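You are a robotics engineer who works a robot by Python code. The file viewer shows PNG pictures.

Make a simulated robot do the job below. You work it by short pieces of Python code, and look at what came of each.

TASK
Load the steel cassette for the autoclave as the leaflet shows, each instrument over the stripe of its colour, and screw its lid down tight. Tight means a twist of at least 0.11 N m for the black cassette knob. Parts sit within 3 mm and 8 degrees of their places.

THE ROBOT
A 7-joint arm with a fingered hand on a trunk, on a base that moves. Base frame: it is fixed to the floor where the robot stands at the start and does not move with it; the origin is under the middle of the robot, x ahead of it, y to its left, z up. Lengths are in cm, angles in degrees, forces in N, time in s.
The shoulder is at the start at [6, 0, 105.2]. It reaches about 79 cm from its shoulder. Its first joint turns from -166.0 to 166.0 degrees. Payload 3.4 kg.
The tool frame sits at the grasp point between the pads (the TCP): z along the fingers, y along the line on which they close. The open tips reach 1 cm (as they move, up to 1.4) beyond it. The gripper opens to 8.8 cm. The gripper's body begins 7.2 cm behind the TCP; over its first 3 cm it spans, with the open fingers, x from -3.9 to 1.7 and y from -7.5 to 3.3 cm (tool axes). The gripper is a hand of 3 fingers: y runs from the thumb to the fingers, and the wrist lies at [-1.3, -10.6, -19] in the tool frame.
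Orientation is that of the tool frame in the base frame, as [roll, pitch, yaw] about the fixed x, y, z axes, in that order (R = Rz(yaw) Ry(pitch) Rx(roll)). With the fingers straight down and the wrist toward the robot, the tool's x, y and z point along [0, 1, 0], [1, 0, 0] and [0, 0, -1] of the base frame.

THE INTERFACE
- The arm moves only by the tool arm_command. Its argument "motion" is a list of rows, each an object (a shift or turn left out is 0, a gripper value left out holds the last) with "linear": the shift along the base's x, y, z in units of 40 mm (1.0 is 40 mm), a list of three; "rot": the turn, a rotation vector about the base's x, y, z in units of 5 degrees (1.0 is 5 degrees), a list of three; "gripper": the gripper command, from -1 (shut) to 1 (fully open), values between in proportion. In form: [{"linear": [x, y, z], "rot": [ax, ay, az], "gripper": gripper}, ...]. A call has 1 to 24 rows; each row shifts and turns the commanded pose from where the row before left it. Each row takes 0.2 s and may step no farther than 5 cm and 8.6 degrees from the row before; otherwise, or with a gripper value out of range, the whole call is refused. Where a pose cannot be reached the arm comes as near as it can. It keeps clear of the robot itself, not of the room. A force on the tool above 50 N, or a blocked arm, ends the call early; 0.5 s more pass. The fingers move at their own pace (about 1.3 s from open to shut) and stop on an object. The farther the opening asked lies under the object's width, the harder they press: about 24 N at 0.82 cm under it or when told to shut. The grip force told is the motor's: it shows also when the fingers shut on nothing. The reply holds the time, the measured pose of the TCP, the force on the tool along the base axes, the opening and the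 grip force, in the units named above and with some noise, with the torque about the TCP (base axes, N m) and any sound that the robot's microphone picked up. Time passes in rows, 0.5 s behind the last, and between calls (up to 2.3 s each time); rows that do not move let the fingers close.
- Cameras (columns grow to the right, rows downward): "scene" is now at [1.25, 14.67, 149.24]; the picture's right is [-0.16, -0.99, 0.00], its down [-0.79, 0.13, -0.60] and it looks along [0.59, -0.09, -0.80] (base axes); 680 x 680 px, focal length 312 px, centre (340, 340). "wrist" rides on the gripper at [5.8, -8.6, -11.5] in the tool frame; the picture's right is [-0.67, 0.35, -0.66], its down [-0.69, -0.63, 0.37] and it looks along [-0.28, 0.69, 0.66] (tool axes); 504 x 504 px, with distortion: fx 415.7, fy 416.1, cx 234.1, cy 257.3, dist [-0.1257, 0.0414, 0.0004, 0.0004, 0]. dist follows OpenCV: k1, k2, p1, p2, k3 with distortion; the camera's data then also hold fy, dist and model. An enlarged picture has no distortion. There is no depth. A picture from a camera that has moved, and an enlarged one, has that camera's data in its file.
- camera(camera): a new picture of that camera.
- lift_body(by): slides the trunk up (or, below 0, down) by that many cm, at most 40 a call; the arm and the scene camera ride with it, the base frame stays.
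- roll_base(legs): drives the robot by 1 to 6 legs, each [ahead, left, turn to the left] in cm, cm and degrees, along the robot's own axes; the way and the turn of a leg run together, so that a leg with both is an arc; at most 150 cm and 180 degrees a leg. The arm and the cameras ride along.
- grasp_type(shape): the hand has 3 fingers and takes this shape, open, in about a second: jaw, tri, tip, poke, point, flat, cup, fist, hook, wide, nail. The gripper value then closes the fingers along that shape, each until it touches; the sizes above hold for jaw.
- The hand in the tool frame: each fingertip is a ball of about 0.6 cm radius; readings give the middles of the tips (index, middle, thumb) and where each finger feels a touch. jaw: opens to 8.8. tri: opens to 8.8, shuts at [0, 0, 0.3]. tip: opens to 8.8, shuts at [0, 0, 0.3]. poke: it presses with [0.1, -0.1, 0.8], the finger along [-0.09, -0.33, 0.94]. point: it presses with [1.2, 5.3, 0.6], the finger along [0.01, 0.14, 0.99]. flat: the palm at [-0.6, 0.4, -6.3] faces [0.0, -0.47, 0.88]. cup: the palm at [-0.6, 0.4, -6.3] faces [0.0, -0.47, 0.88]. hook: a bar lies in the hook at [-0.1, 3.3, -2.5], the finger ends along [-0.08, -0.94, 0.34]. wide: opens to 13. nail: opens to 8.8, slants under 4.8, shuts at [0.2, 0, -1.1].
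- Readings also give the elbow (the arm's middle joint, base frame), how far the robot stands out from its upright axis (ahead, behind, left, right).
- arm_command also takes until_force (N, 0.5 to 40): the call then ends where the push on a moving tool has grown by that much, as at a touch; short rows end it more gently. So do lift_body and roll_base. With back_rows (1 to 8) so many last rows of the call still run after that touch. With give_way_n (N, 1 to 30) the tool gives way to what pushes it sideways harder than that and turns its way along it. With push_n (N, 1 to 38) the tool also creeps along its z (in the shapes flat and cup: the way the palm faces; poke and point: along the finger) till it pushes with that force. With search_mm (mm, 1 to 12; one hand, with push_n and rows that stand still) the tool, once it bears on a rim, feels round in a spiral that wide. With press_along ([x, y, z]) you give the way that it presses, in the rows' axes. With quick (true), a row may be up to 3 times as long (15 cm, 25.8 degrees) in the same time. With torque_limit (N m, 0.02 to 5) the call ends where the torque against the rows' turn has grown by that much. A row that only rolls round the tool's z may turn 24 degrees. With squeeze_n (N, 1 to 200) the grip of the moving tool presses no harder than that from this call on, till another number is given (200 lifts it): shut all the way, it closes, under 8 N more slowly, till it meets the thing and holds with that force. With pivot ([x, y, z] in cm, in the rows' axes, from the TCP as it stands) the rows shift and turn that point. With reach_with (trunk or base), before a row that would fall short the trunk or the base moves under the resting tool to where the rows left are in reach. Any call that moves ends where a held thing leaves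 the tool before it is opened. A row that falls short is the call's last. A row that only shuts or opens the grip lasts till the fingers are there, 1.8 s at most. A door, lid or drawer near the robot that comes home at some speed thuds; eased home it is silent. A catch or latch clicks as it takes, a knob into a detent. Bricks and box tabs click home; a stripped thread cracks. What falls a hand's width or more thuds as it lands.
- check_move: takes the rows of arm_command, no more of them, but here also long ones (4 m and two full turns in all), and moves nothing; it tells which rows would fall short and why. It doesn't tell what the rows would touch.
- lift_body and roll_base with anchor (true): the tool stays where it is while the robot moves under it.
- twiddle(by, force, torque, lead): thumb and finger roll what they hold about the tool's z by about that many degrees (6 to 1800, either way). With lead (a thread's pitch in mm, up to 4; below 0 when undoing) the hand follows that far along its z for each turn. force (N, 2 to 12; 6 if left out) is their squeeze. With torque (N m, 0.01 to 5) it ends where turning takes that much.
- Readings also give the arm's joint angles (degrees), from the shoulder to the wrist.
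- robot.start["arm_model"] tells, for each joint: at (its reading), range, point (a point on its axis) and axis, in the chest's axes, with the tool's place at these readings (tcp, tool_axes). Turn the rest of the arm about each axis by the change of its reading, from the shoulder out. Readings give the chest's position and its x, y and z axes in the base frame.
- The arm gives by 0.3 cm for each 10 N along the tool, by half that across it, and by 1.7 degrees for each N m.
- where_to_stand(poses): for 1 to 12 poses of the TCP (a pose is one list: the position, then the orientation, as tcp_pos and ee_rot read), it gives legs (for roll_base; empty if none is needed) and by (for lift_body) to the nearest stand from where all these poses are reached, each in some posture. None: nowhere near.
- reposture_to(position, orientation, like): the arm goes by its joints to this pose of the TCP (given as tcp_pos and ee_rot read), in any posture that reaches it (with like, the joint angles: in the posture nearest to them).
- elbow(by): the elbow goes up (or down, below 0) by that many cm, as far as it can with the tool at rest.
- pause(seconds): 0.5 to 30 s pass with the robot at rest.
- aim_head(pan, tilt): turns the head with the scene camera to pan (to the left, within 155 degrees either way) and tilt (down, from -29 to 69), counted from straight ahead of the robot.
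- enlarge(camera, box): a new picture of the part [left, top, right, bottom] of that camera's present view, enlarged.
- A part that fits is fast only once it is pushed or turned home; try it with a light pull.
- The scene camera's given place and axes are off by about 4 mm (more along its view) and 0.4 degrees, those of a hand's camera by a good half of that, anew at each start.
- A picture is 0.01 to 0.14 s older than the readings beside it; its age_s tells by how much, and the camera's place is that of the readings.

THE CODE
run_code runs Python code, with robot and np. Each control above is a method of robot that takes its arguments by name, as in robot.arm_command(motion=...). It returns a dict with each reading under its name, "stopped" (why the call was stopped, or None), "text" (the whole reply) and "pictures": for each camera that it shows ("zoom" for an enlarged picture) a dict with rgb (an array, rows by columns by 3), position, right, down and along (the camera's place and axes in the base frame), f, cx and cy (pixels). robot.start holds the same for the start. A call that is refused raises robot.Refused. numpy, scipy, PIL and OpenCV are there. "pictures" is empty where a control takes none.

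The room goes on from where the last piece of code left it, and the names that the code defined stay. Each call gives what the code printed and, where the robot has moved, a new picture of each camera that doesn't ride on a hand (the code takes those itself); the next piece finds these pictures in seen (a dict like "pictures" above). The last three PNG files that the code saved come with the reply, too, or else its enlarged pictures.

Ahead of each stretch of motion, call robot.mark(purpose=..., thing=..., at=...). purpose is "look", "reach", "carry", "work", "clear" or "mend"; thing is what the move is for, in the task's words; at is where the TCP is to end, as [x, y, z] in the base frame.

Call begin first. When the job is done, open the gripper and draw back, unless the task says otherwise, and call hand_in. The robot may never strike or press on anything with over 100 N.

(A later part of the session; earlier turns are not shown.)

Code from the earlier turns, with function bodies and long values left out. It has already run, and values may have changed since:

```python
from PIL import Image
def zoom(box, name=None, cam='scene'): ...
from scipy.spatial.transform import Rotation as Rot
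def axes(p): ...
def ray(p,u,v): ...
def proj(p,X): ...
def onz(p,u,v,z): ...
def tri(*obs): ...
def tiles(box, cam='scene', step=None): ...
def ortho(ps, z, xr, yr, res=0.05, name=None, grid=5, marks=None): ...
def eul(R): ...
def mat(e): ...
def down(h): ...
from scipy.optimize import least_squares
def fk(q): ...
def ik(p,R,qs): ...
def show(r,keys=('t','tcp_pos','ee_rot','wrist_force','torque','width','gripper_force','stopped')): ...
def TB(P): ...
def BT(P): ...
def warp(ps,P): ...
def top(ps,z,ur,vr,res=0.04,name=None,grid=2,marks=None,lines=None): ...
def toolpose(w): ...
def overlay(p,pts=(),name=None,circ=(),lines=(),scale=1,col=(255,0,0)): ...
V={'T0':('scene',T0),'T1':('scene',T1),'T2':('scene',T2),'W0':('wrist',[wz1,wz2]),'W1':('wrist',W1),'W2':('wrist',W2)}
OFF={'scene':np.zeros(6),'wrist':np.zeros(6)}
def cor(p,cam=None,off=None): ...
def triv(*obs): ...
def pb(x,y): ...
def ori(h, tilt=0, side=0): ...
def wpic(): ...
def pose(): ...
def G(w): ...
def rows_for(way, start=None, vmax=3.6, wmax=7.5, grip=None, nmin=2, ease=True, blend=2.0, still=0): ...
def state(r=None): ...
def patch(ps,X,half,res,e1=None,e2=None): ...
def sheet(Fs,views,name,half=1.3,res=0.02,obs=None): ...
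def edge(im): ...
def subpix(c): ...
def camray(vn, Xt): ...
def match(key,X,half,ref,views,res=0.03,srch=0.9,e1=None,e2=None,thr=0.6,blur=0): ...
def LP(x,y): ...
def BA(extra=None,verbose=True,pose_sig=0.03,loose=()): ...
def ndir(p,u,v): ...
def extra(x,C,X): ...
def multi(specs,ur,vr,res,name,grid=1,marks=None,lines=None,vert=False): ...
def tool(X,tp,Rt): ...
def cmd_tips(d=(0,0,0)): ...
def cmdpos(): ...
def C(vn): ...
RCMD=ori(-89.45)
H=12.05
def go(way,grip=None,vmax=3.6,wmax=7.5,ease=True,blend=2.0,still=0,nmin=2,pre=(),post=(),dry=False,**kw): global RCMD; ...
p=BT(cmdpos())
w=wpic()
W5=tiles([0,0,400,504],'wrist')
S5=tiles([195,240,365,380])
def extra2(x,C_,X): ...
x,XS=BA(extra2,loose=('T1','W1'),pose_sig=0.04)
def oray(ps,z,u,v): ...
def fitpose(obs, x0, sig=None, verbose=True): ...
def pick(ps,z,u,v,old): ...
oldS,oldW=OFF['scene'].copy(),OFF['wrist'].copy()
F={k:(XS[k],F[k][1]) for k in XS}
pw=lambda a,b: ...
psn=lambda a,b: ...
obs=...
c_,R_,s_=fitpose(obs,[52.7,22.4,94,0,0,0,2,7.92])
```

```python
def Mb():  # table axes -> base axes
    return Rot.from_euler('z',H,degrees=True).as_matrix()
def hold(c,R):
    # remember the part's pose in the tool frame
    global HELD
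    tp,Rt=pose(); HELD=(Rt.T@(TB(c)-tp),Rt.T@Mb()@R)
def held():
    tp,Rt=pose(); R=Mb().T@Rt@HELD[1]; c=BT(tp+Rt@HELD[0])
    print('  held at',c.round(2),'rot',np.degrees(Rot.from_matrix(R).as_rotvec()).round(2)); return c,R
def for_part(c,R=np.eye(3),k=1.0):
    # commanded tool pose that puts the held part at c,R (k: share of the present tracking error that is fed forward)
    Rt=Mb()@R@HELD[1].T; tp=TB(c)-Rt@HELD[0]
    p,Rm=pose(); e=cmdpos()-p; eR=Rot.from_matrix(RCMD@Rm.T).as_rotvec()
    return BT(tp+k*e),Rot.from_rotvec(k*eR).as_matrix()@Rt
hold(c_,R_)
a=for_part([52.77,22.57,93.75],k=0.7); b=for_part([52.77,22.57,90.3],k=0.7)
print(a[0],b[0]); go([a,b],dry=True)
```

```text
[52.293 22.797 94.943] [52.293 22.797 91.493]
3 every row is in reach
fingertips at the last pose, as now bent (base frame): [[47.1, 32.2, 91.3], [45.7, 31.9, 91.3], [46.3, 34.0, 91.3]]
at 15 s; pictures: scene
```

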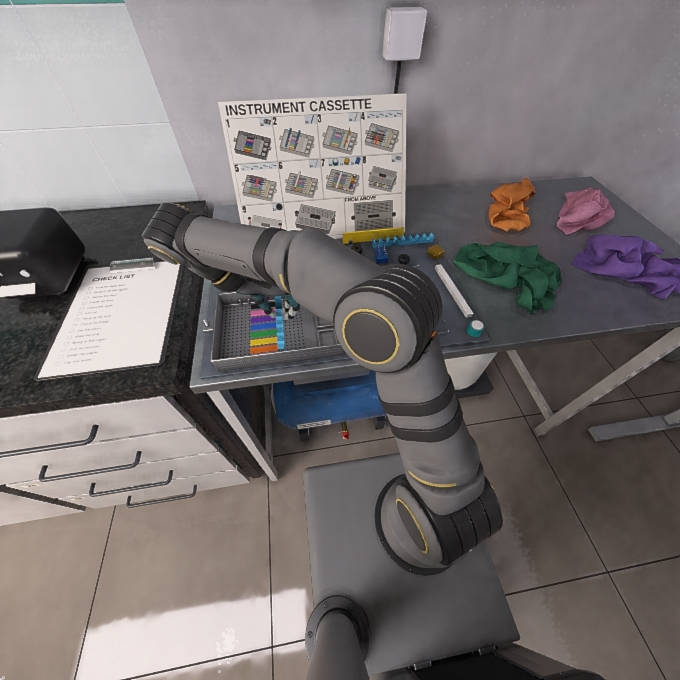

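```python
def box_lines(c,R,lo,hi):
    P=np.array([[x,y,z] for x in (lo[0],hi[0]) for y in (lo[1],hi[1]) for z in (lo[2],hi[2])])@R.T+c
    return [[TB(P[i]),TB(P[j])] for i in range(8) for j in range(i+1,8) if bin(i^j).count('1')==1]
def blend(a,b,name):
    g=lambda p:p['rgb'].astype(float).mean(-1)
    Image.fromarray(np.stack([g(a),g(b),g(b)],-1).astype(np.uint8)).resize((1008,1008),Image.BICUBIC).save(name)
wprev=wpic()
a=for_part([52.77,22.57,93.85],k=0.7); b=for_part([52.77,22.57,93.2],k=0.7)
r=go([a,b],vmax=0.4,wmax=1.8,ease=False,blend=0.1,still=1,until_force=3)
c_,R_=held(); w=wpic(); blend(wprev,w,'a.png')
overlay(cor(zoom([0,120,130,250],None,'wrist')),name='b.png',lines=box_lines(c_,R_,(-7.96,-.6,0),(7.96,.6,0.9)))
overlay(cor(zoom([245,290,320,365])),name='c.png',lines=box_lines(c_,R_,(-7.96,-.6,0),(7.96,.6,0.9)));
```

```text
tcp(t) [52.29 22.75 94.45] head -92.19 z-axis [ 0.031 -0.078 -0.996]
  t 16.4 F(t) [-1.6  0.2 -0.4] T [-0.01, 0.01, 0.02] w 1.13 gf 16.5 stop None q [-23.1, 32.2, 30.1, 73.7, -41.7, 110.8, 142.8]
  tips [[0.48, 1.11, 0.32], [-0.88, 1.18, 0.23], [0.03, -0.85, 0.09]]
  {'touch': [[0.48, 0.85, 0.27], [-0.86, 0.72, 0.27], [0.05, -0.38, 0.14]], "joints allow a turn about the tool's z of": [10.0, -260.0]}
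  cmd [52.29 22.81 94.39]
  held at [52.74 22.54 93.33] rot [ 0.09  0.17 -0.43]
at 16 s; pictures: scene, a.png, b.png, c.png
```

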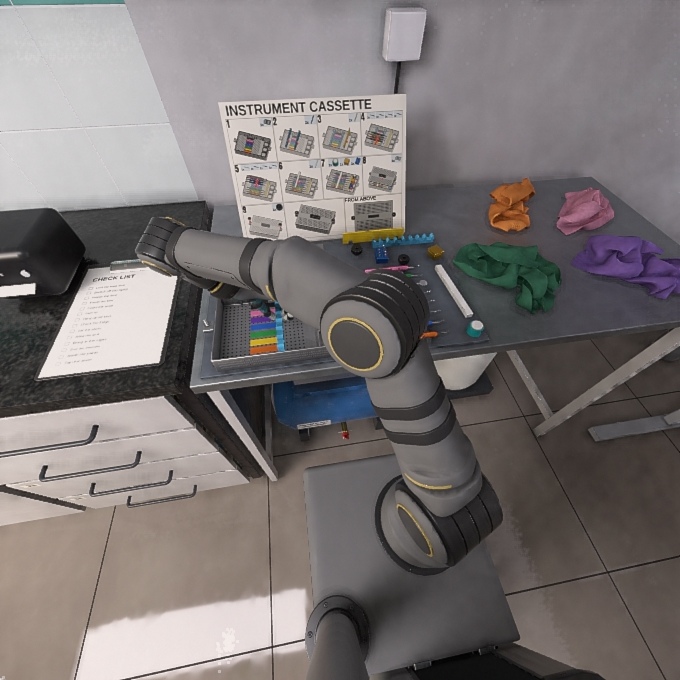

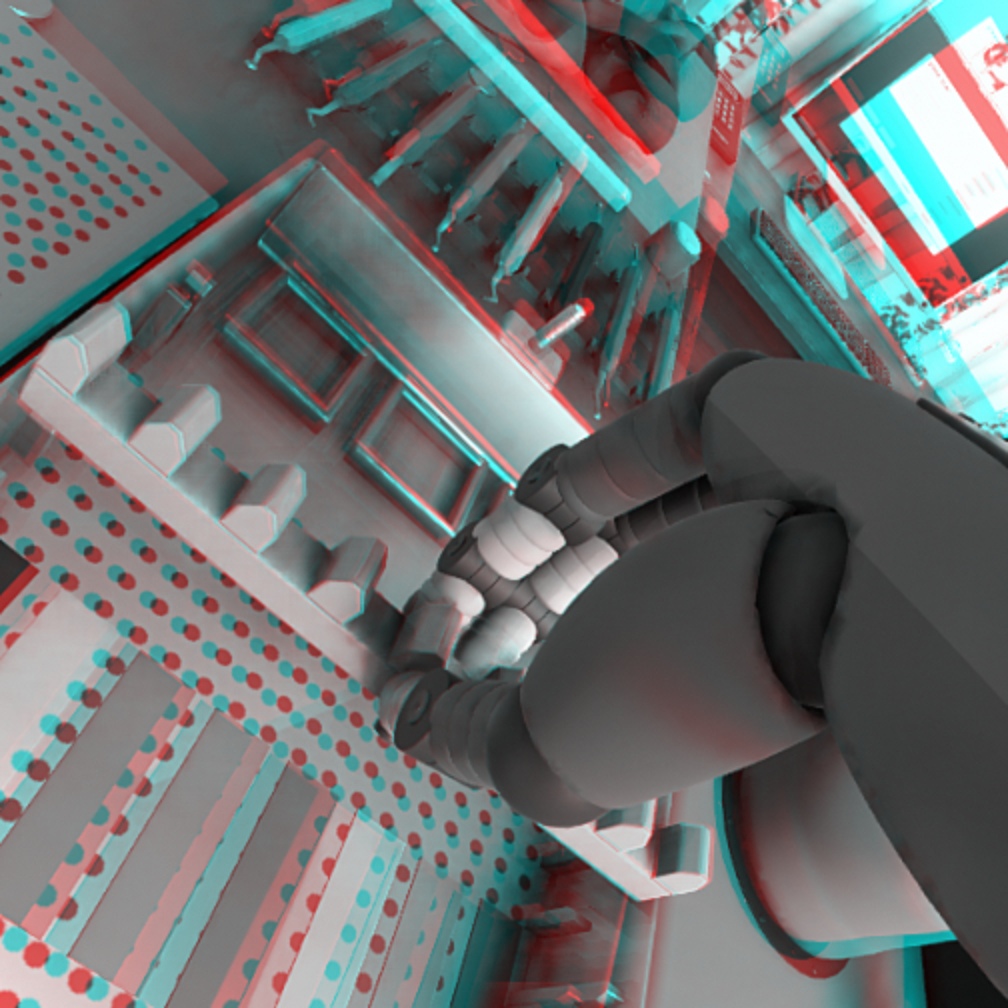

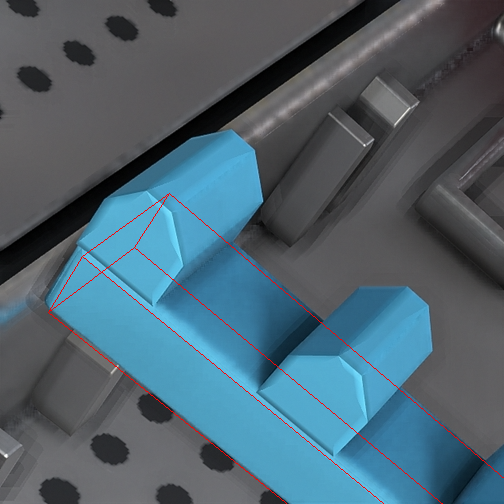

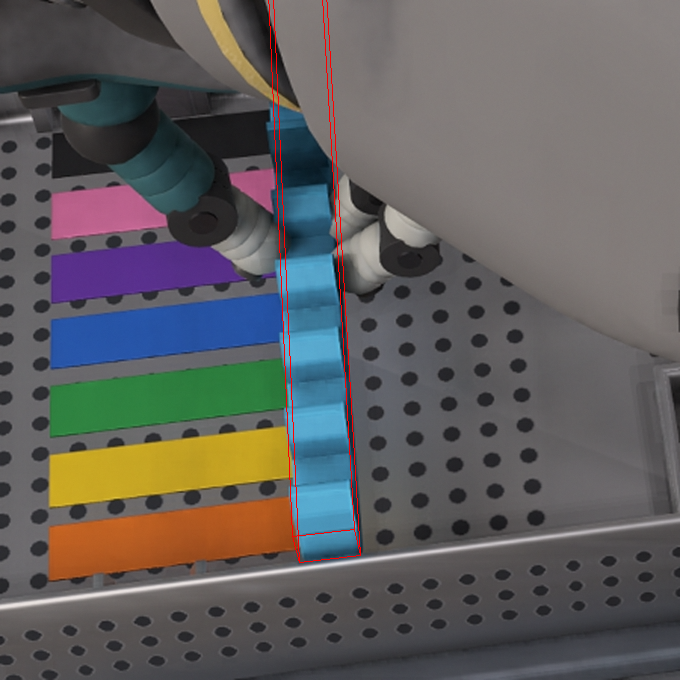

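```python
wprev=w
a=for_part([52.77,22.57,92.3],k=0.6); b=for_part([52.77,22.57,91.2],k=0.6)
r=go([a,b],vmax=0.45,wmax=1.8,ease=False,blend=0.1,until_force=3)
c_,R_=held(); w=wpic(); blend(wprev,w,'a.png')
overlay(cor(zoom([0,120,130,250],None,'wrist')),name='b.png',lines=box_lines(c_,R_,(-7.96,-.6,0),(7.96,.6,1)))
overlay(cor(zoom([250,370,380,500],None,'wrist')),name='c.png',lines=box_lines(c_,R_,(-7.96,-.6,0),(7.96,.6,1)));
```

```text
tcp(t) [52.15 22.56 92.3 ] head -91.54 z-axis [ 0.033 -0.087 -0.996]
  t 17.8 F(t) [-2.   0.1  0.5] T [0.01, 0.0, 0.0] w 1.13 gf 16.0 stop None q [-23.0, 32.8, 29.6, 76.9, -41.7, 108.0, 144.4]
  tips [[0.48, 1.11, 0.32], [-0.88, 1.11, 0.26], [0.1, -0.69, 0.21]]
  {'touch': [[0.56, 0.73, 0.3], [-0.94, 0.82, 0.22], [0.09, -0.43, 0.24]], "joints allow a turn about the tool's z of": [20.0, -110.0]}
  cmd [52.32 22.86 92.34]
  held at [52.6  22.34 91.19] rot [-0.41  0.11  0.22]
at 18 s; pictures: scene, a.png, b.png, c.png
```

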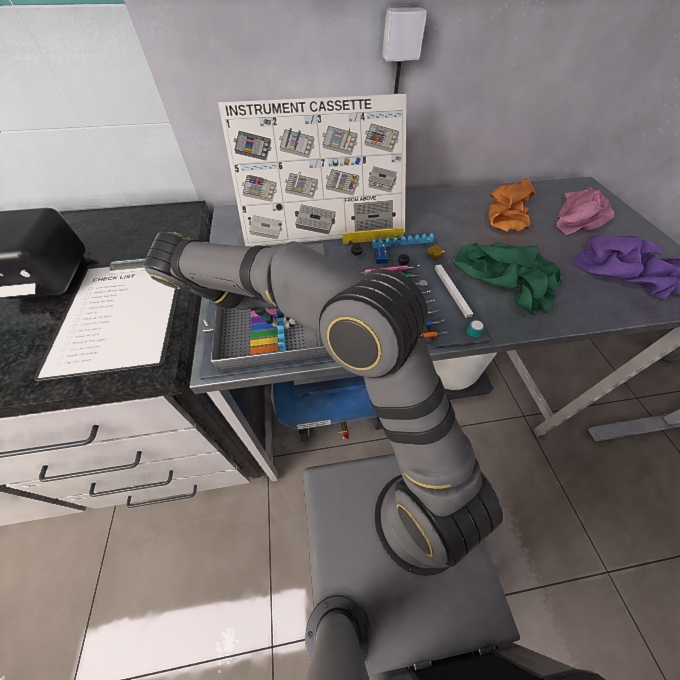

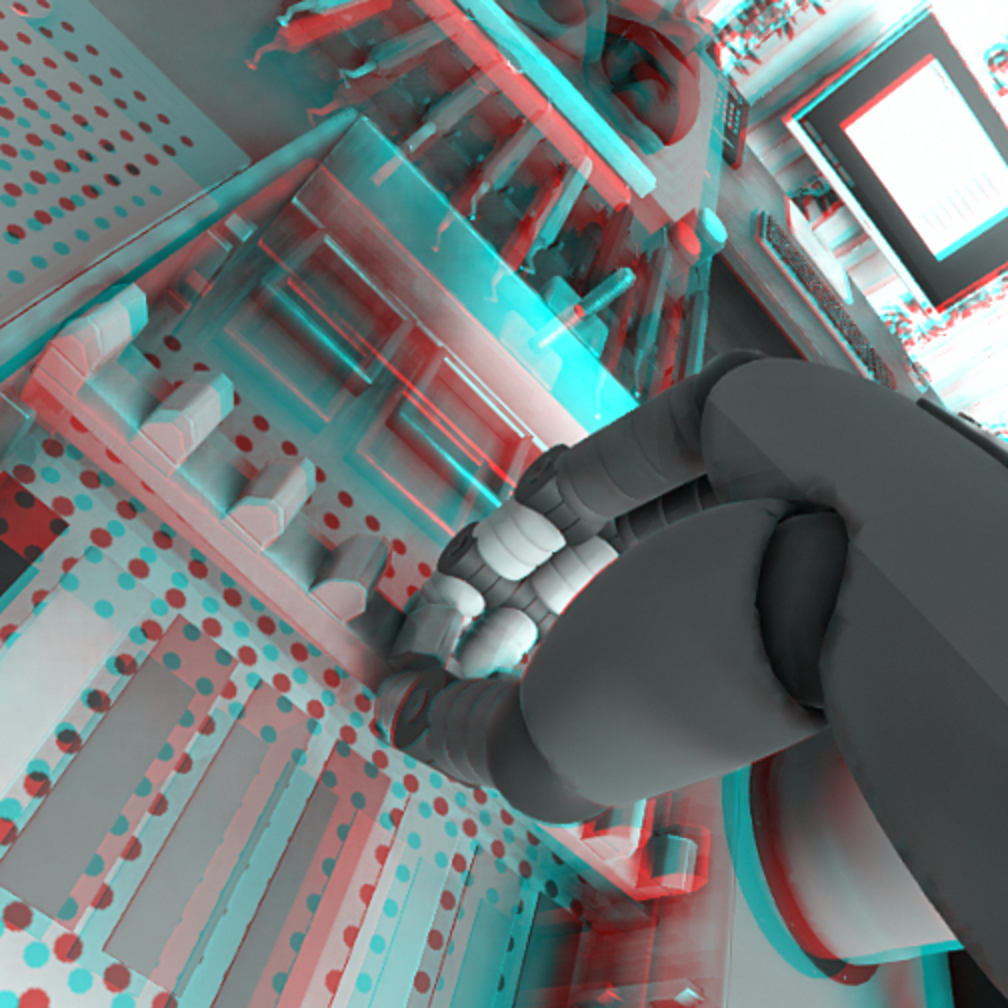

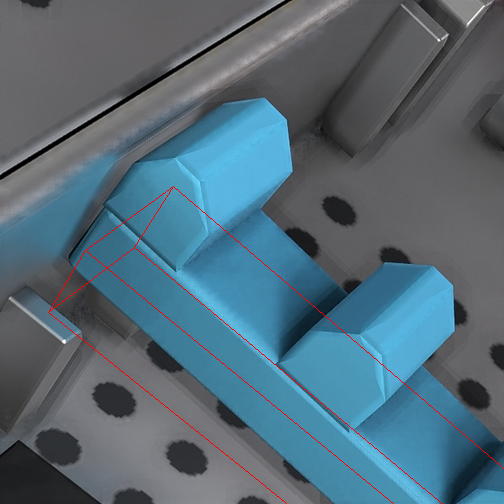

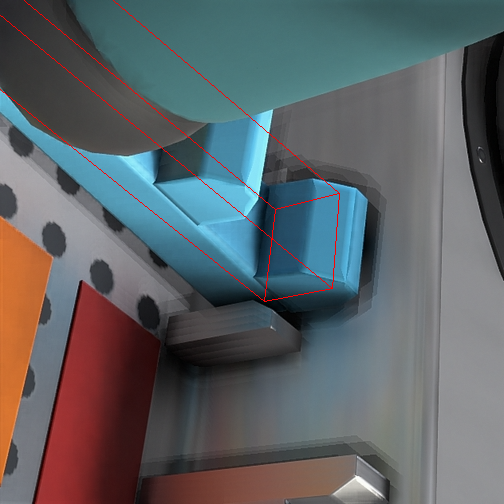

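```python
za=zoom([0,120,200,320],'a.png','wrist'); zb=zoom([250,370,380,500],None,'wrist'); zs=zoom([245,290,320,365],'b.png')
W6=tiles([0,100,400,504],'wrist'); S6=tiles([230,280,340,380])
multi([(S6,93.2),(W6,93.2)],(43,63),(17,28),0.022,'c.png')
```

```text
at 18 s; pictures: a.png, b.png, c.png
```

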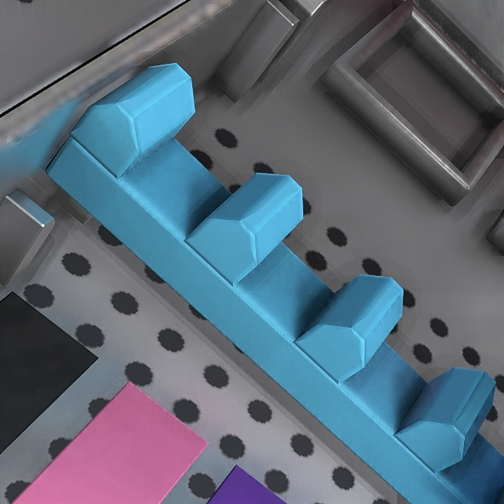

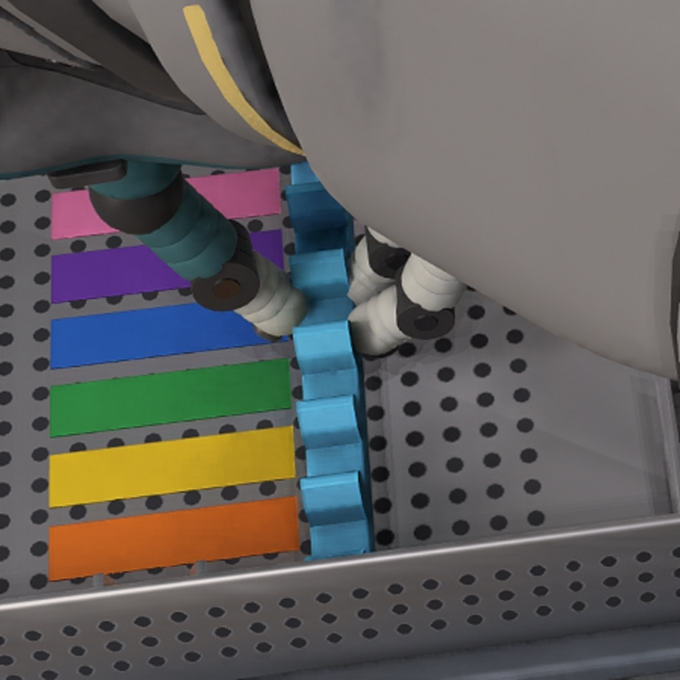

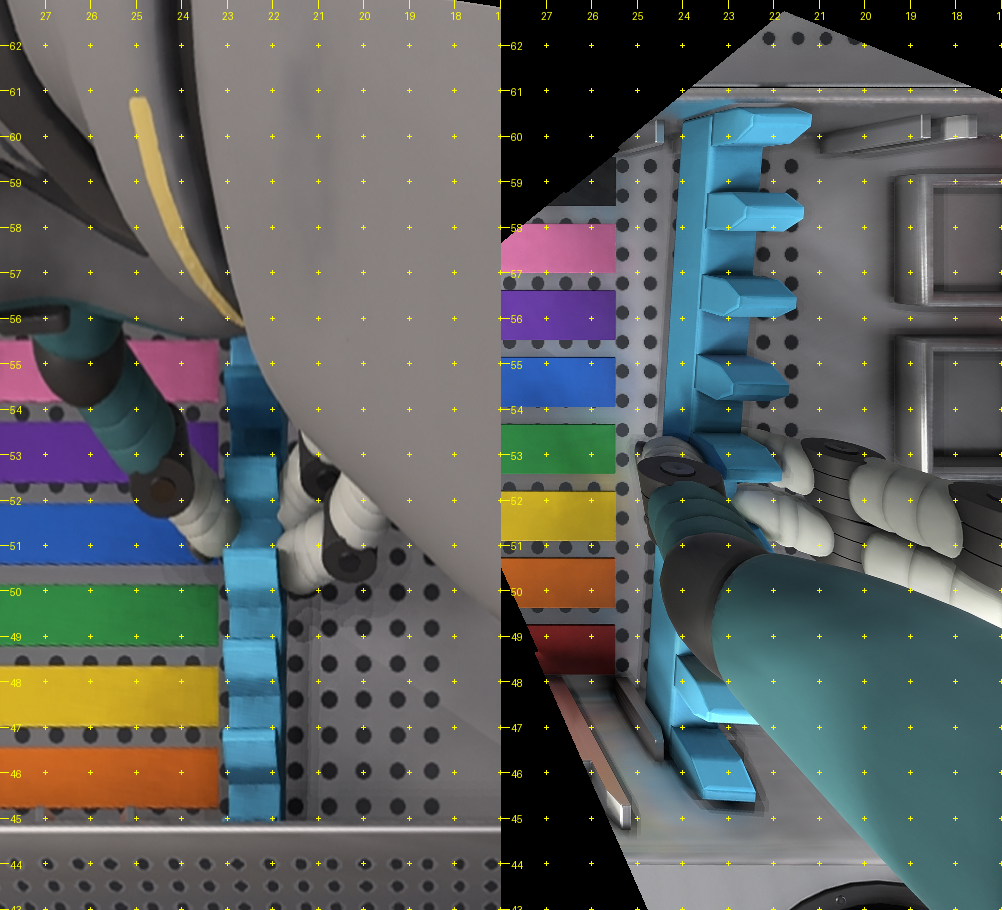

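```python
pw=lambda a,b: oray(W6,93.2,63-b*.022,28-(a-500)*.022)
psn=lambda a,b: oray(S6,93.2,63-b*.022,28-a*.022)
obs=[]
for k,l,rr in [(4,(753,120),(811,119)),(3,(746,212),(804,211)),(2,(739,302),(796,301)),(1,(733,389),(789,388)),(-4,(705,797),(755,797))]:
    obs+=[(pw(*l),[1.9*k,0.57,1.97]),(pw(*rr),[1.9*k,-0.57,1.97])]
obs+=[(pw(684,121),[7.96,0.6,0]),(pw(713,114),[7.96,0.6,1.0]),(pw(665,430),[0,0.6,0],[1,0,0]),(pw(648,680),[0,0.6,0],[1,0,0])]
for k,y,a,b in [(-3,728,222,276),(-2,640,223,277),(-1,549,224,277),(0,457,226,277)]:
    obs+=[(psn(a,y),[1.9*k+0.08,0.58,1.97]),(psn(b,y),[1.9*k+0.08,-0.58,1.97])]
c_,R_,s_=fitpose(obs,[52.7,22.4,91.2,0,0,0])
print(c_+R_@[7.96,0,0],c_+R_@[-7.96,0,0])
```

```text
fit [52.76 22.39 91.37 -2.56 -3.03 -1.02] sd [0.01 0.02 0.01 0.67 0.16 0.15] max res 0.072
[60.709 22.253 91.795] [44.814 22.518 90.946]
at 18 s; pictures: none, as the robot has not moved
```

```python
hold(c_,R_); wprev=wpic()
RV=lambda *a: Rot.from_rotvec(np.radians(a)).as_matrix()
a=for_part([52.75,22.57,91.4],RV(-1.5,-3,0),k=0.8)
r=go([a],vmax=0.2,wmax=1,ease=False,blend=0.1,still=1,until_force=4)
c_,R_=held(); print(c_+R_@[7.96,0,0],c_+R_@[-7.96,0,0]); w=wpic()
overlay(cor(zoom([0,120,130,250],None,'wrist')),name='b.png',lines=box_lines(c_,R_,(-7.96,-.6,0),(7.96,.6,1)));
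```

```text
tcp(t) [52.15 22.78 92.37] head -90.81 z-axis [ 0.039 -0.071 -0.997]
  t 18.6 F(t) [-2.8 -1.3  0.7] T [0.01, 0.01, -0.05] w 1.13 gf 15.9 stop None q [-22.6, 32.1, 29.9, 77.8, -41.5, 106.7, 144.0]
  tips [[0.48, 1.11, 0.32], [-0.88, 1.11, 0.26], [0.1, -0.69, 0.21]]
  {'touch': [[0.45, 0.74, 0.19], [-0.91, 0.82, 0.26], [0.17, -0.44, 0.22]], "joints allow a turn about the tool's z of": [30.0, -110.0]}
  cmd [52.28 22.95 92.36]
  held at [52.77 22.63 91.44] rot [-1.68 -3.3  -0.3 ]
[60.719 22.591 91.895] [44.826 22.661 90.978]
at 19 s; pictures: scene, b.png
```

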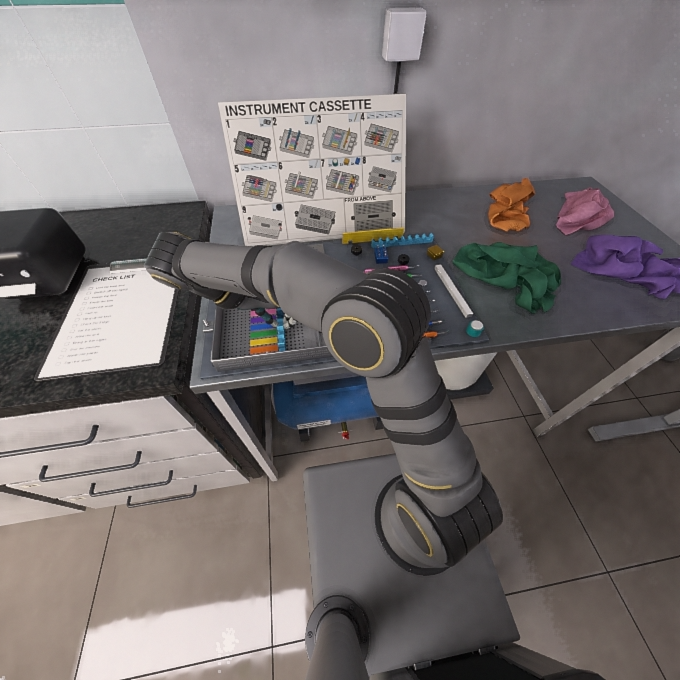

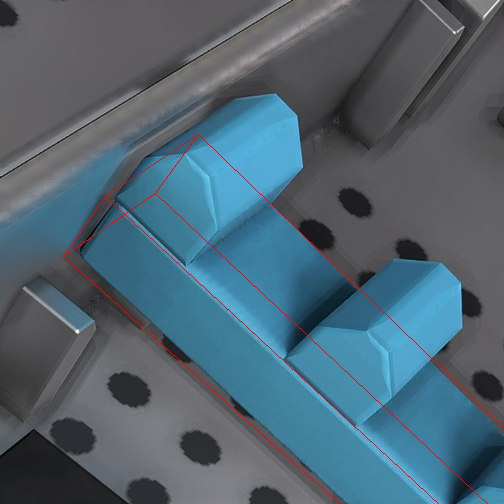

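```python
p=BT(cmdpos()); Rc=RCMD
Rt=lambda *a: Mb()@RV(*a)@Mb().T
r=go([(p+[-0.16,0.0,0],None),(p+[-0.12,0.0,-0.55],Rt(0,3.3,0.2)@Rc)],vmax=0.2,wmax=1.2,ease=False,blend=0.05,still=1,until_force=4)
c_,R_=held(); print(c_+R_@[7.96,0,0],c_+R_@[-7.96,0,0]); w=wpic()
overlay(cor(zoom([0,120,130,250],None,'wrist')),name='b.png',lines=box_lines(c_,R_,(-7.96,-.6,0),(7.96,.6,1)));
overlay(cor(zoom([250,370,380,500],None,'wrist')),name='c.png',lines=box_lines(c_,R_,(-7.96,-.6,0),(7.96,.6,1)));
```

```text
tcp(t) [52.22 22.79 91.94] head -90.19 z-axis [-0.02  -0.064 -0.998]
  t 19.8 F(t) [ 1.  -3.1  2. ] T [-0.02, 0.0, 0.04] w 1.15 gf 15.7 stop None q [-22.4, 33.7, 29.9, 75.8, -40.5, 108.0, 141.5]
  tips [[0.48, 1.11, 0.32], [-0.88, 1.11, 0.26], [0.1, -0.69, 0.21]]
  {'touch': [[0.4, 0.86, 0.25], [-0.91, 0.79, 0.16], [0.2, -0.4, 0.25]], "joints allow a turn about the tool's z of": [20.0, -260.0]}
  cmd [52.15 22.94 91.81]
  held at [52.78 22.65 90.98] rot [-1.26  0.13  0.13]
[60.743 22.667 90.96 ] [44.824 22.631 90.996]
at 20 s; pictures: scene, b.png, c.png
```

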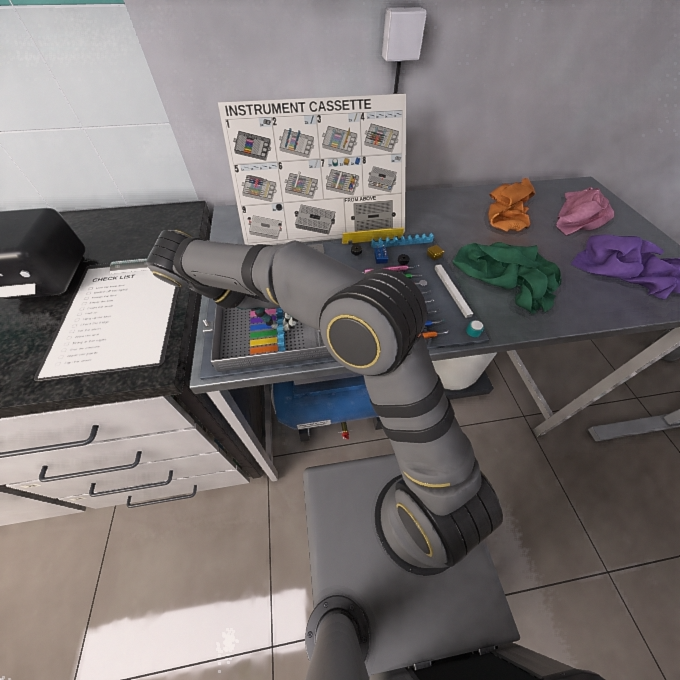

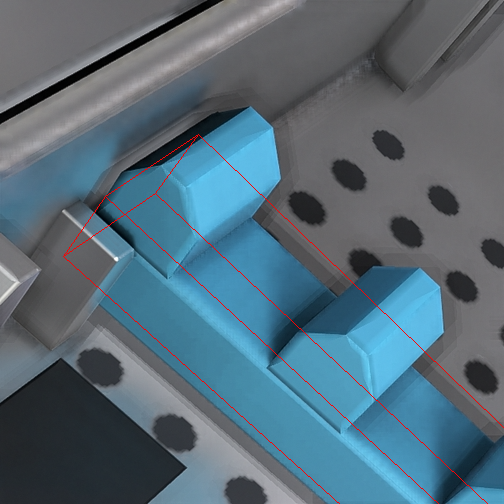

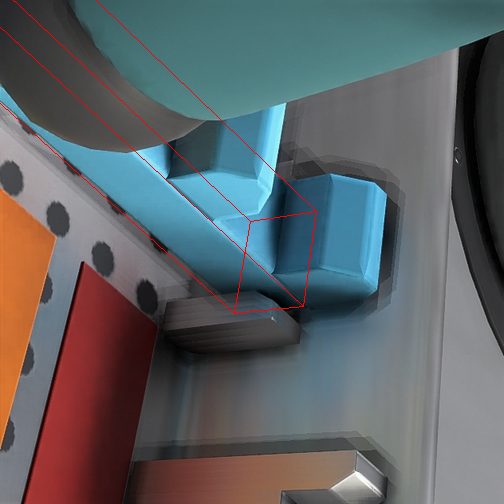

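```python
p=BT(cmdpos())
r=go([(p+[0.03,-0.13,-0.1],None),(p+[0.03,-0.13,-0.95],None)],vmax=0.22,ease=False,blend=0.05,until_force=7)
c_,R_=held(); w=wpic()
zoom([0,120,130,250],'b.png','wrist');zoom([250,370,380,500],'c.png','wrist');
```

```text
tcp(t) [52.1  22.64 91.42] head -90.23 z-axis [-0.02  -0.065 -0.998]
  t 21.4 F(t) [ 2.5 -0.2  2.3] T [0.01, -0.01, 0.02] w 1.2 gf 16.0 stop stopped in row 5: the force on the tool changed by as much as was asked; the commanded pose now lies on the row's line, as far along as the tool got q [-22.3, 33.7, 29.7, 76.8, -40.3, 107.1, 141.9]
  tips [[0.48, 1.11, 0.32], [-0.88, 1.11, 0.26], [0.16, -0.86, 0.09]]
  {'touch': [[0.5, 0.68, 0.3], [-0.92, 0.82, 0.15], [0.05, -0.52, 0.17]], "joints allow a turn about the tool's z of": [20.0, -110.0], 'stopped in row 5': "the force on the tool changed by as much as was asked; the commanded pose now lies on the row's line, as far along as the tool got"}
  cmd [52.16 22.76 91.33]
  held at [52.67 22.5  90.45] rot [-1.31  0.11  0.08]
at 21 s; pictures: scene, b.png, c.png
```

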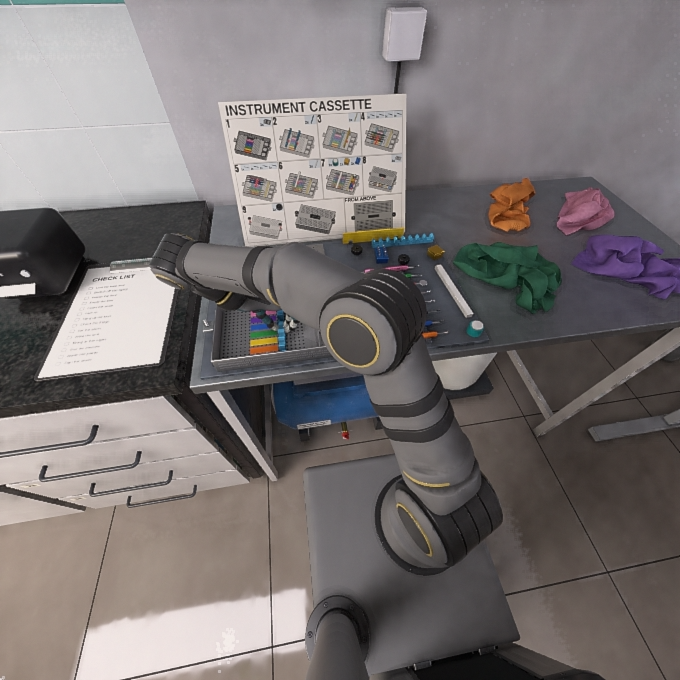

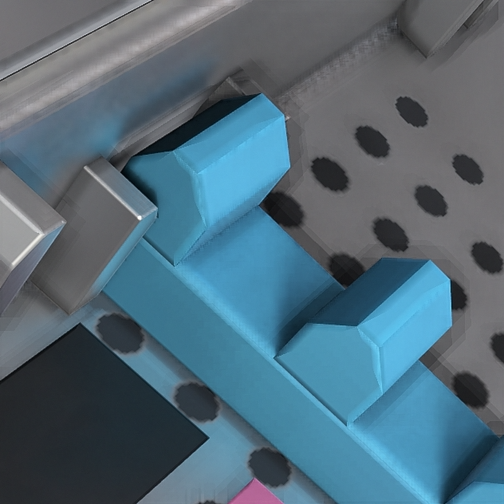

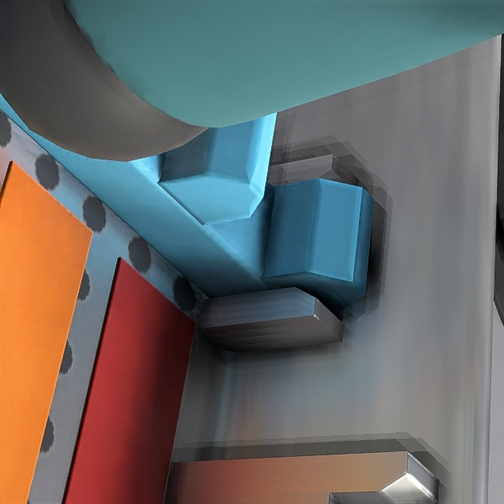

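```python
multi([('T2',90.0),('W2',90.0)],(73,84),(-20,8),0.022,'a.png',vert=True)
multi([('T2',91.95),('W2',91.95)],(71,82),(-20,8),0.022,'b.png',vert=True)
multi([('T2',93.0),('W2',93.0)],(71,82),(-20,8),0.022,'c.png',vert=True)
```

```text
at 21 s; pictures: a.png, b.png, c.png
```

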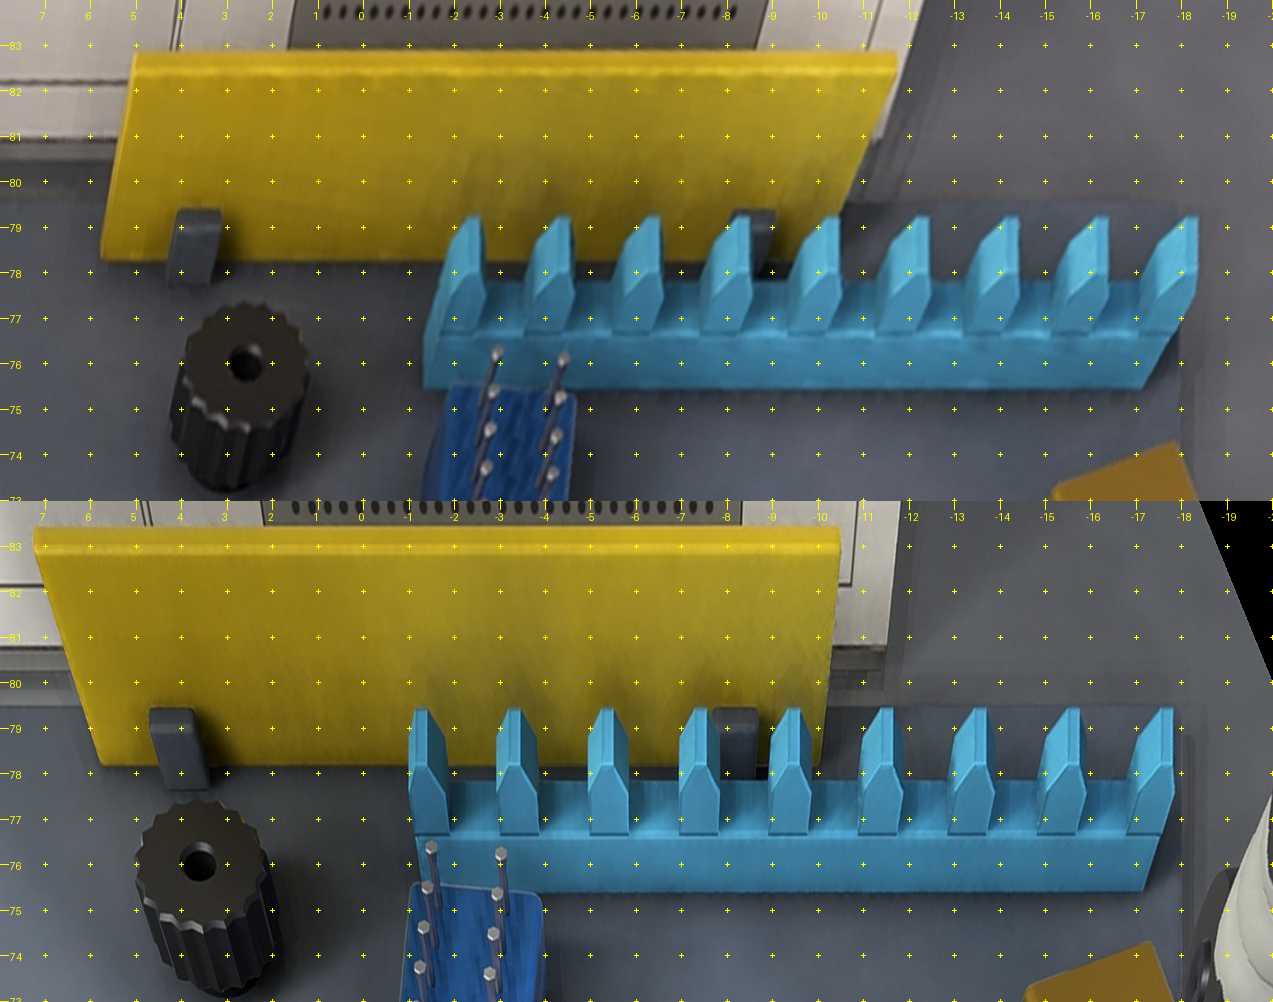

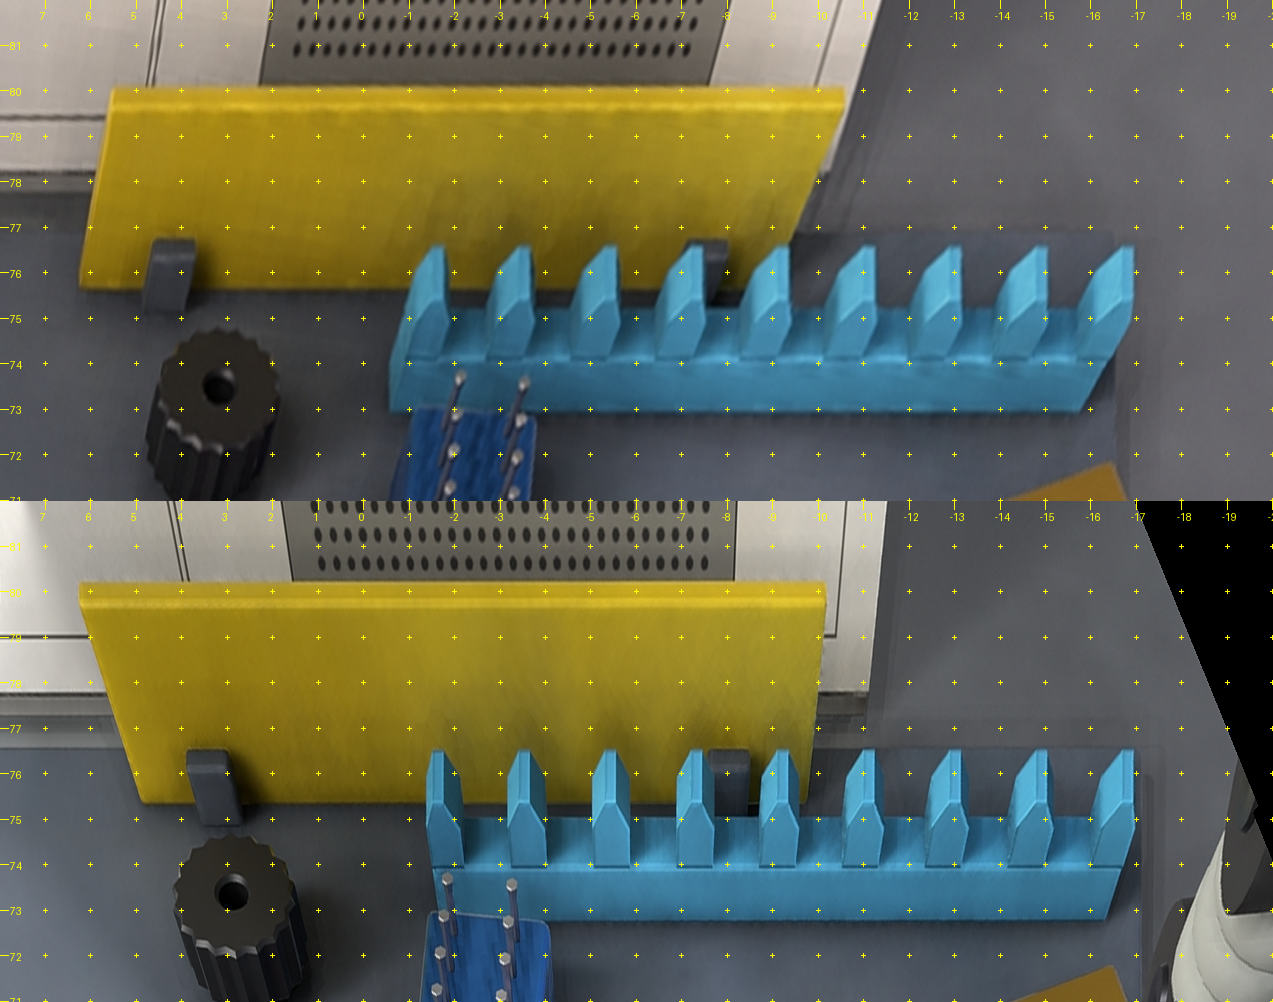

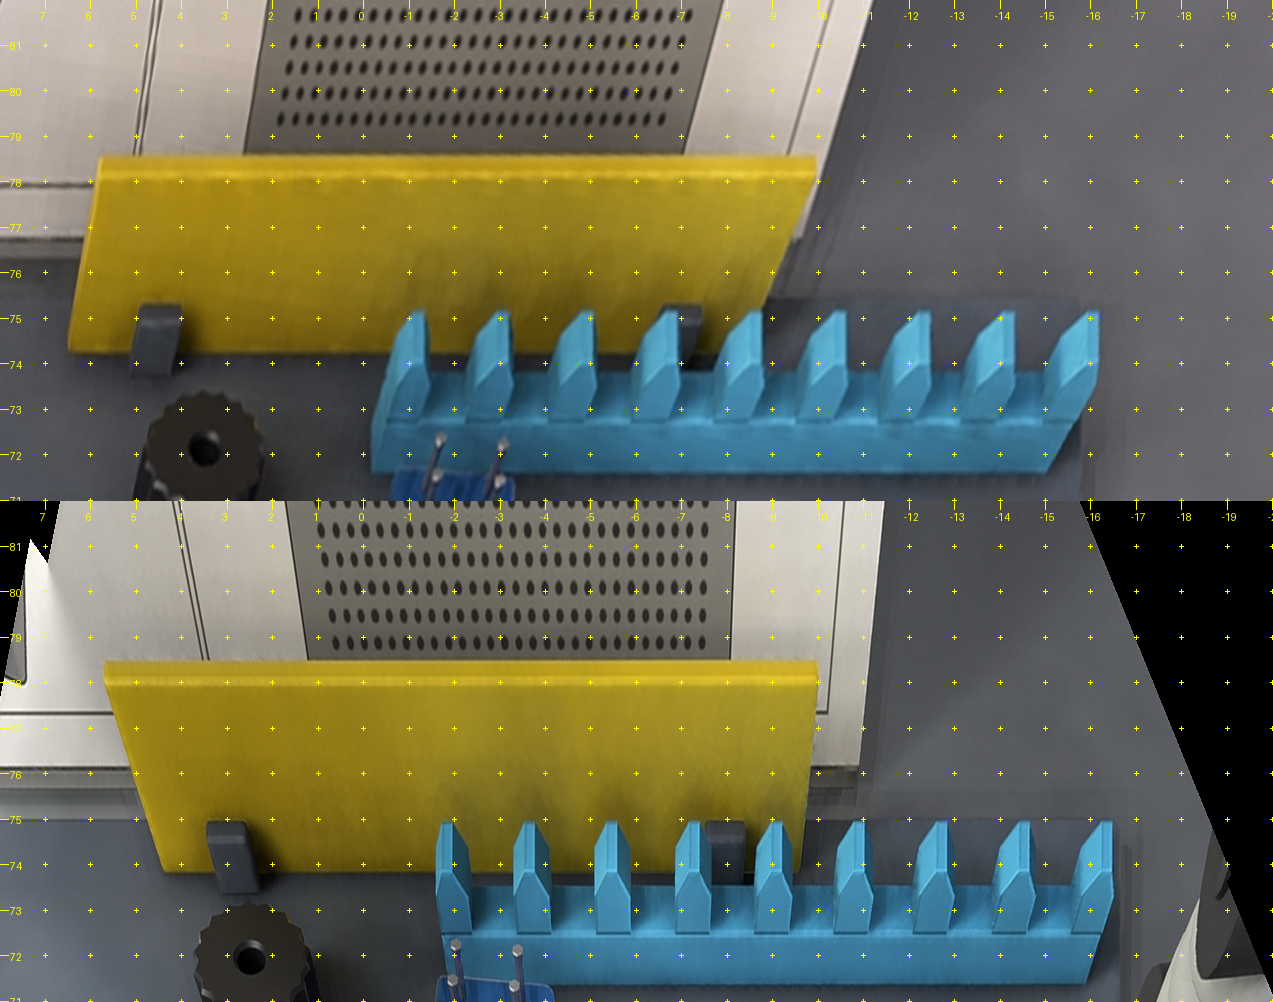

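```python
robot.mark(purpose='clear', thing='near blue rack', at=list(TB([52.2,22.7,97])))
p=BT(cmdpos())
r=robot.arm_command(motion=[{'gripper':G(2.2)}]); state(r)
robot.mark(purpose='reach', thing='far blue rack', at=list(TB([76.0,-11.9,91.05])))
way=[((p[0],p[1]+0.2,95.5),None),((55,17,98.5),ori(-80)),((73.5,-10,97.5),ori(-3)),((76.0,-11.9,95.5),ori(0)),((76.0,-11.9,93.6),None)]
go(way,dry=True)
r=go(way,still=1)
w=wpic(); Image.fromarray(w['rgb']).save('a.png')
W7=tiles([0,100,400,504],'wrist'); V['W7']=('wrist',W7); S7=tiles([195,280,365,380])
multi([(W7,91.95)],(71,82),(-20,8),0.022,'b.png',vert=True)
multi([(S7,92.3)],(43,63),(10,36),0.025,'c.png')
```

```text
tcp(t) [52.07 22.64 91.37] head -90.23 z-axis [-0.021 -0.065 -0.998]
  t 22.9 F(t) [-0.8  0.1 -0.3] T [0.02, 0.02, 0.01] w 2.32 gf 0.1 stop None q [-22.3, 33.7, 29.7, 76.9, -40.3, 107.0, 142.0]
  tips [[0.56, 1.67, 0.31], [-0.85, 1.7, 0.39], [0.1, -1.65, 0.23]]
  {'mean force': [0.62, 0.17, 0.84], "joints allow a turn about the tool's z of": [20.0, -110.0]}
18 every row is in reach
fingertips at the last pose, as now bent (base frame): [[78.3, 5.0, 93.3], [78.7, 3.7, 93.2], [75.1, 3.9, 93.3]]
tcp(t) [ 76.02 -12.07  93.49] head 0.14 z-axis [ 0.004 -0.008 -1.   ]
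  t 27.6 F(t) [-0.1 -0.3  0.1] T [0.0, -0.03, -0.01] w 2.15 gf 0.0 stop None q [35.1, 45.7, 34.4, 54.0, -17.8, 49.4, -10.7]
  tips [[0.51, 1.71, 0.34], [-0.85, 1.7, 0.39], [-0.07, -1.78, 0.31]]
  {"joints allow a turn about the tool's z of": [70.0, -20.0]}
  cmd [ 75.99 -11.95  93.57]
at 28 s; pictures: scene, a.png, b.png, c.png
```

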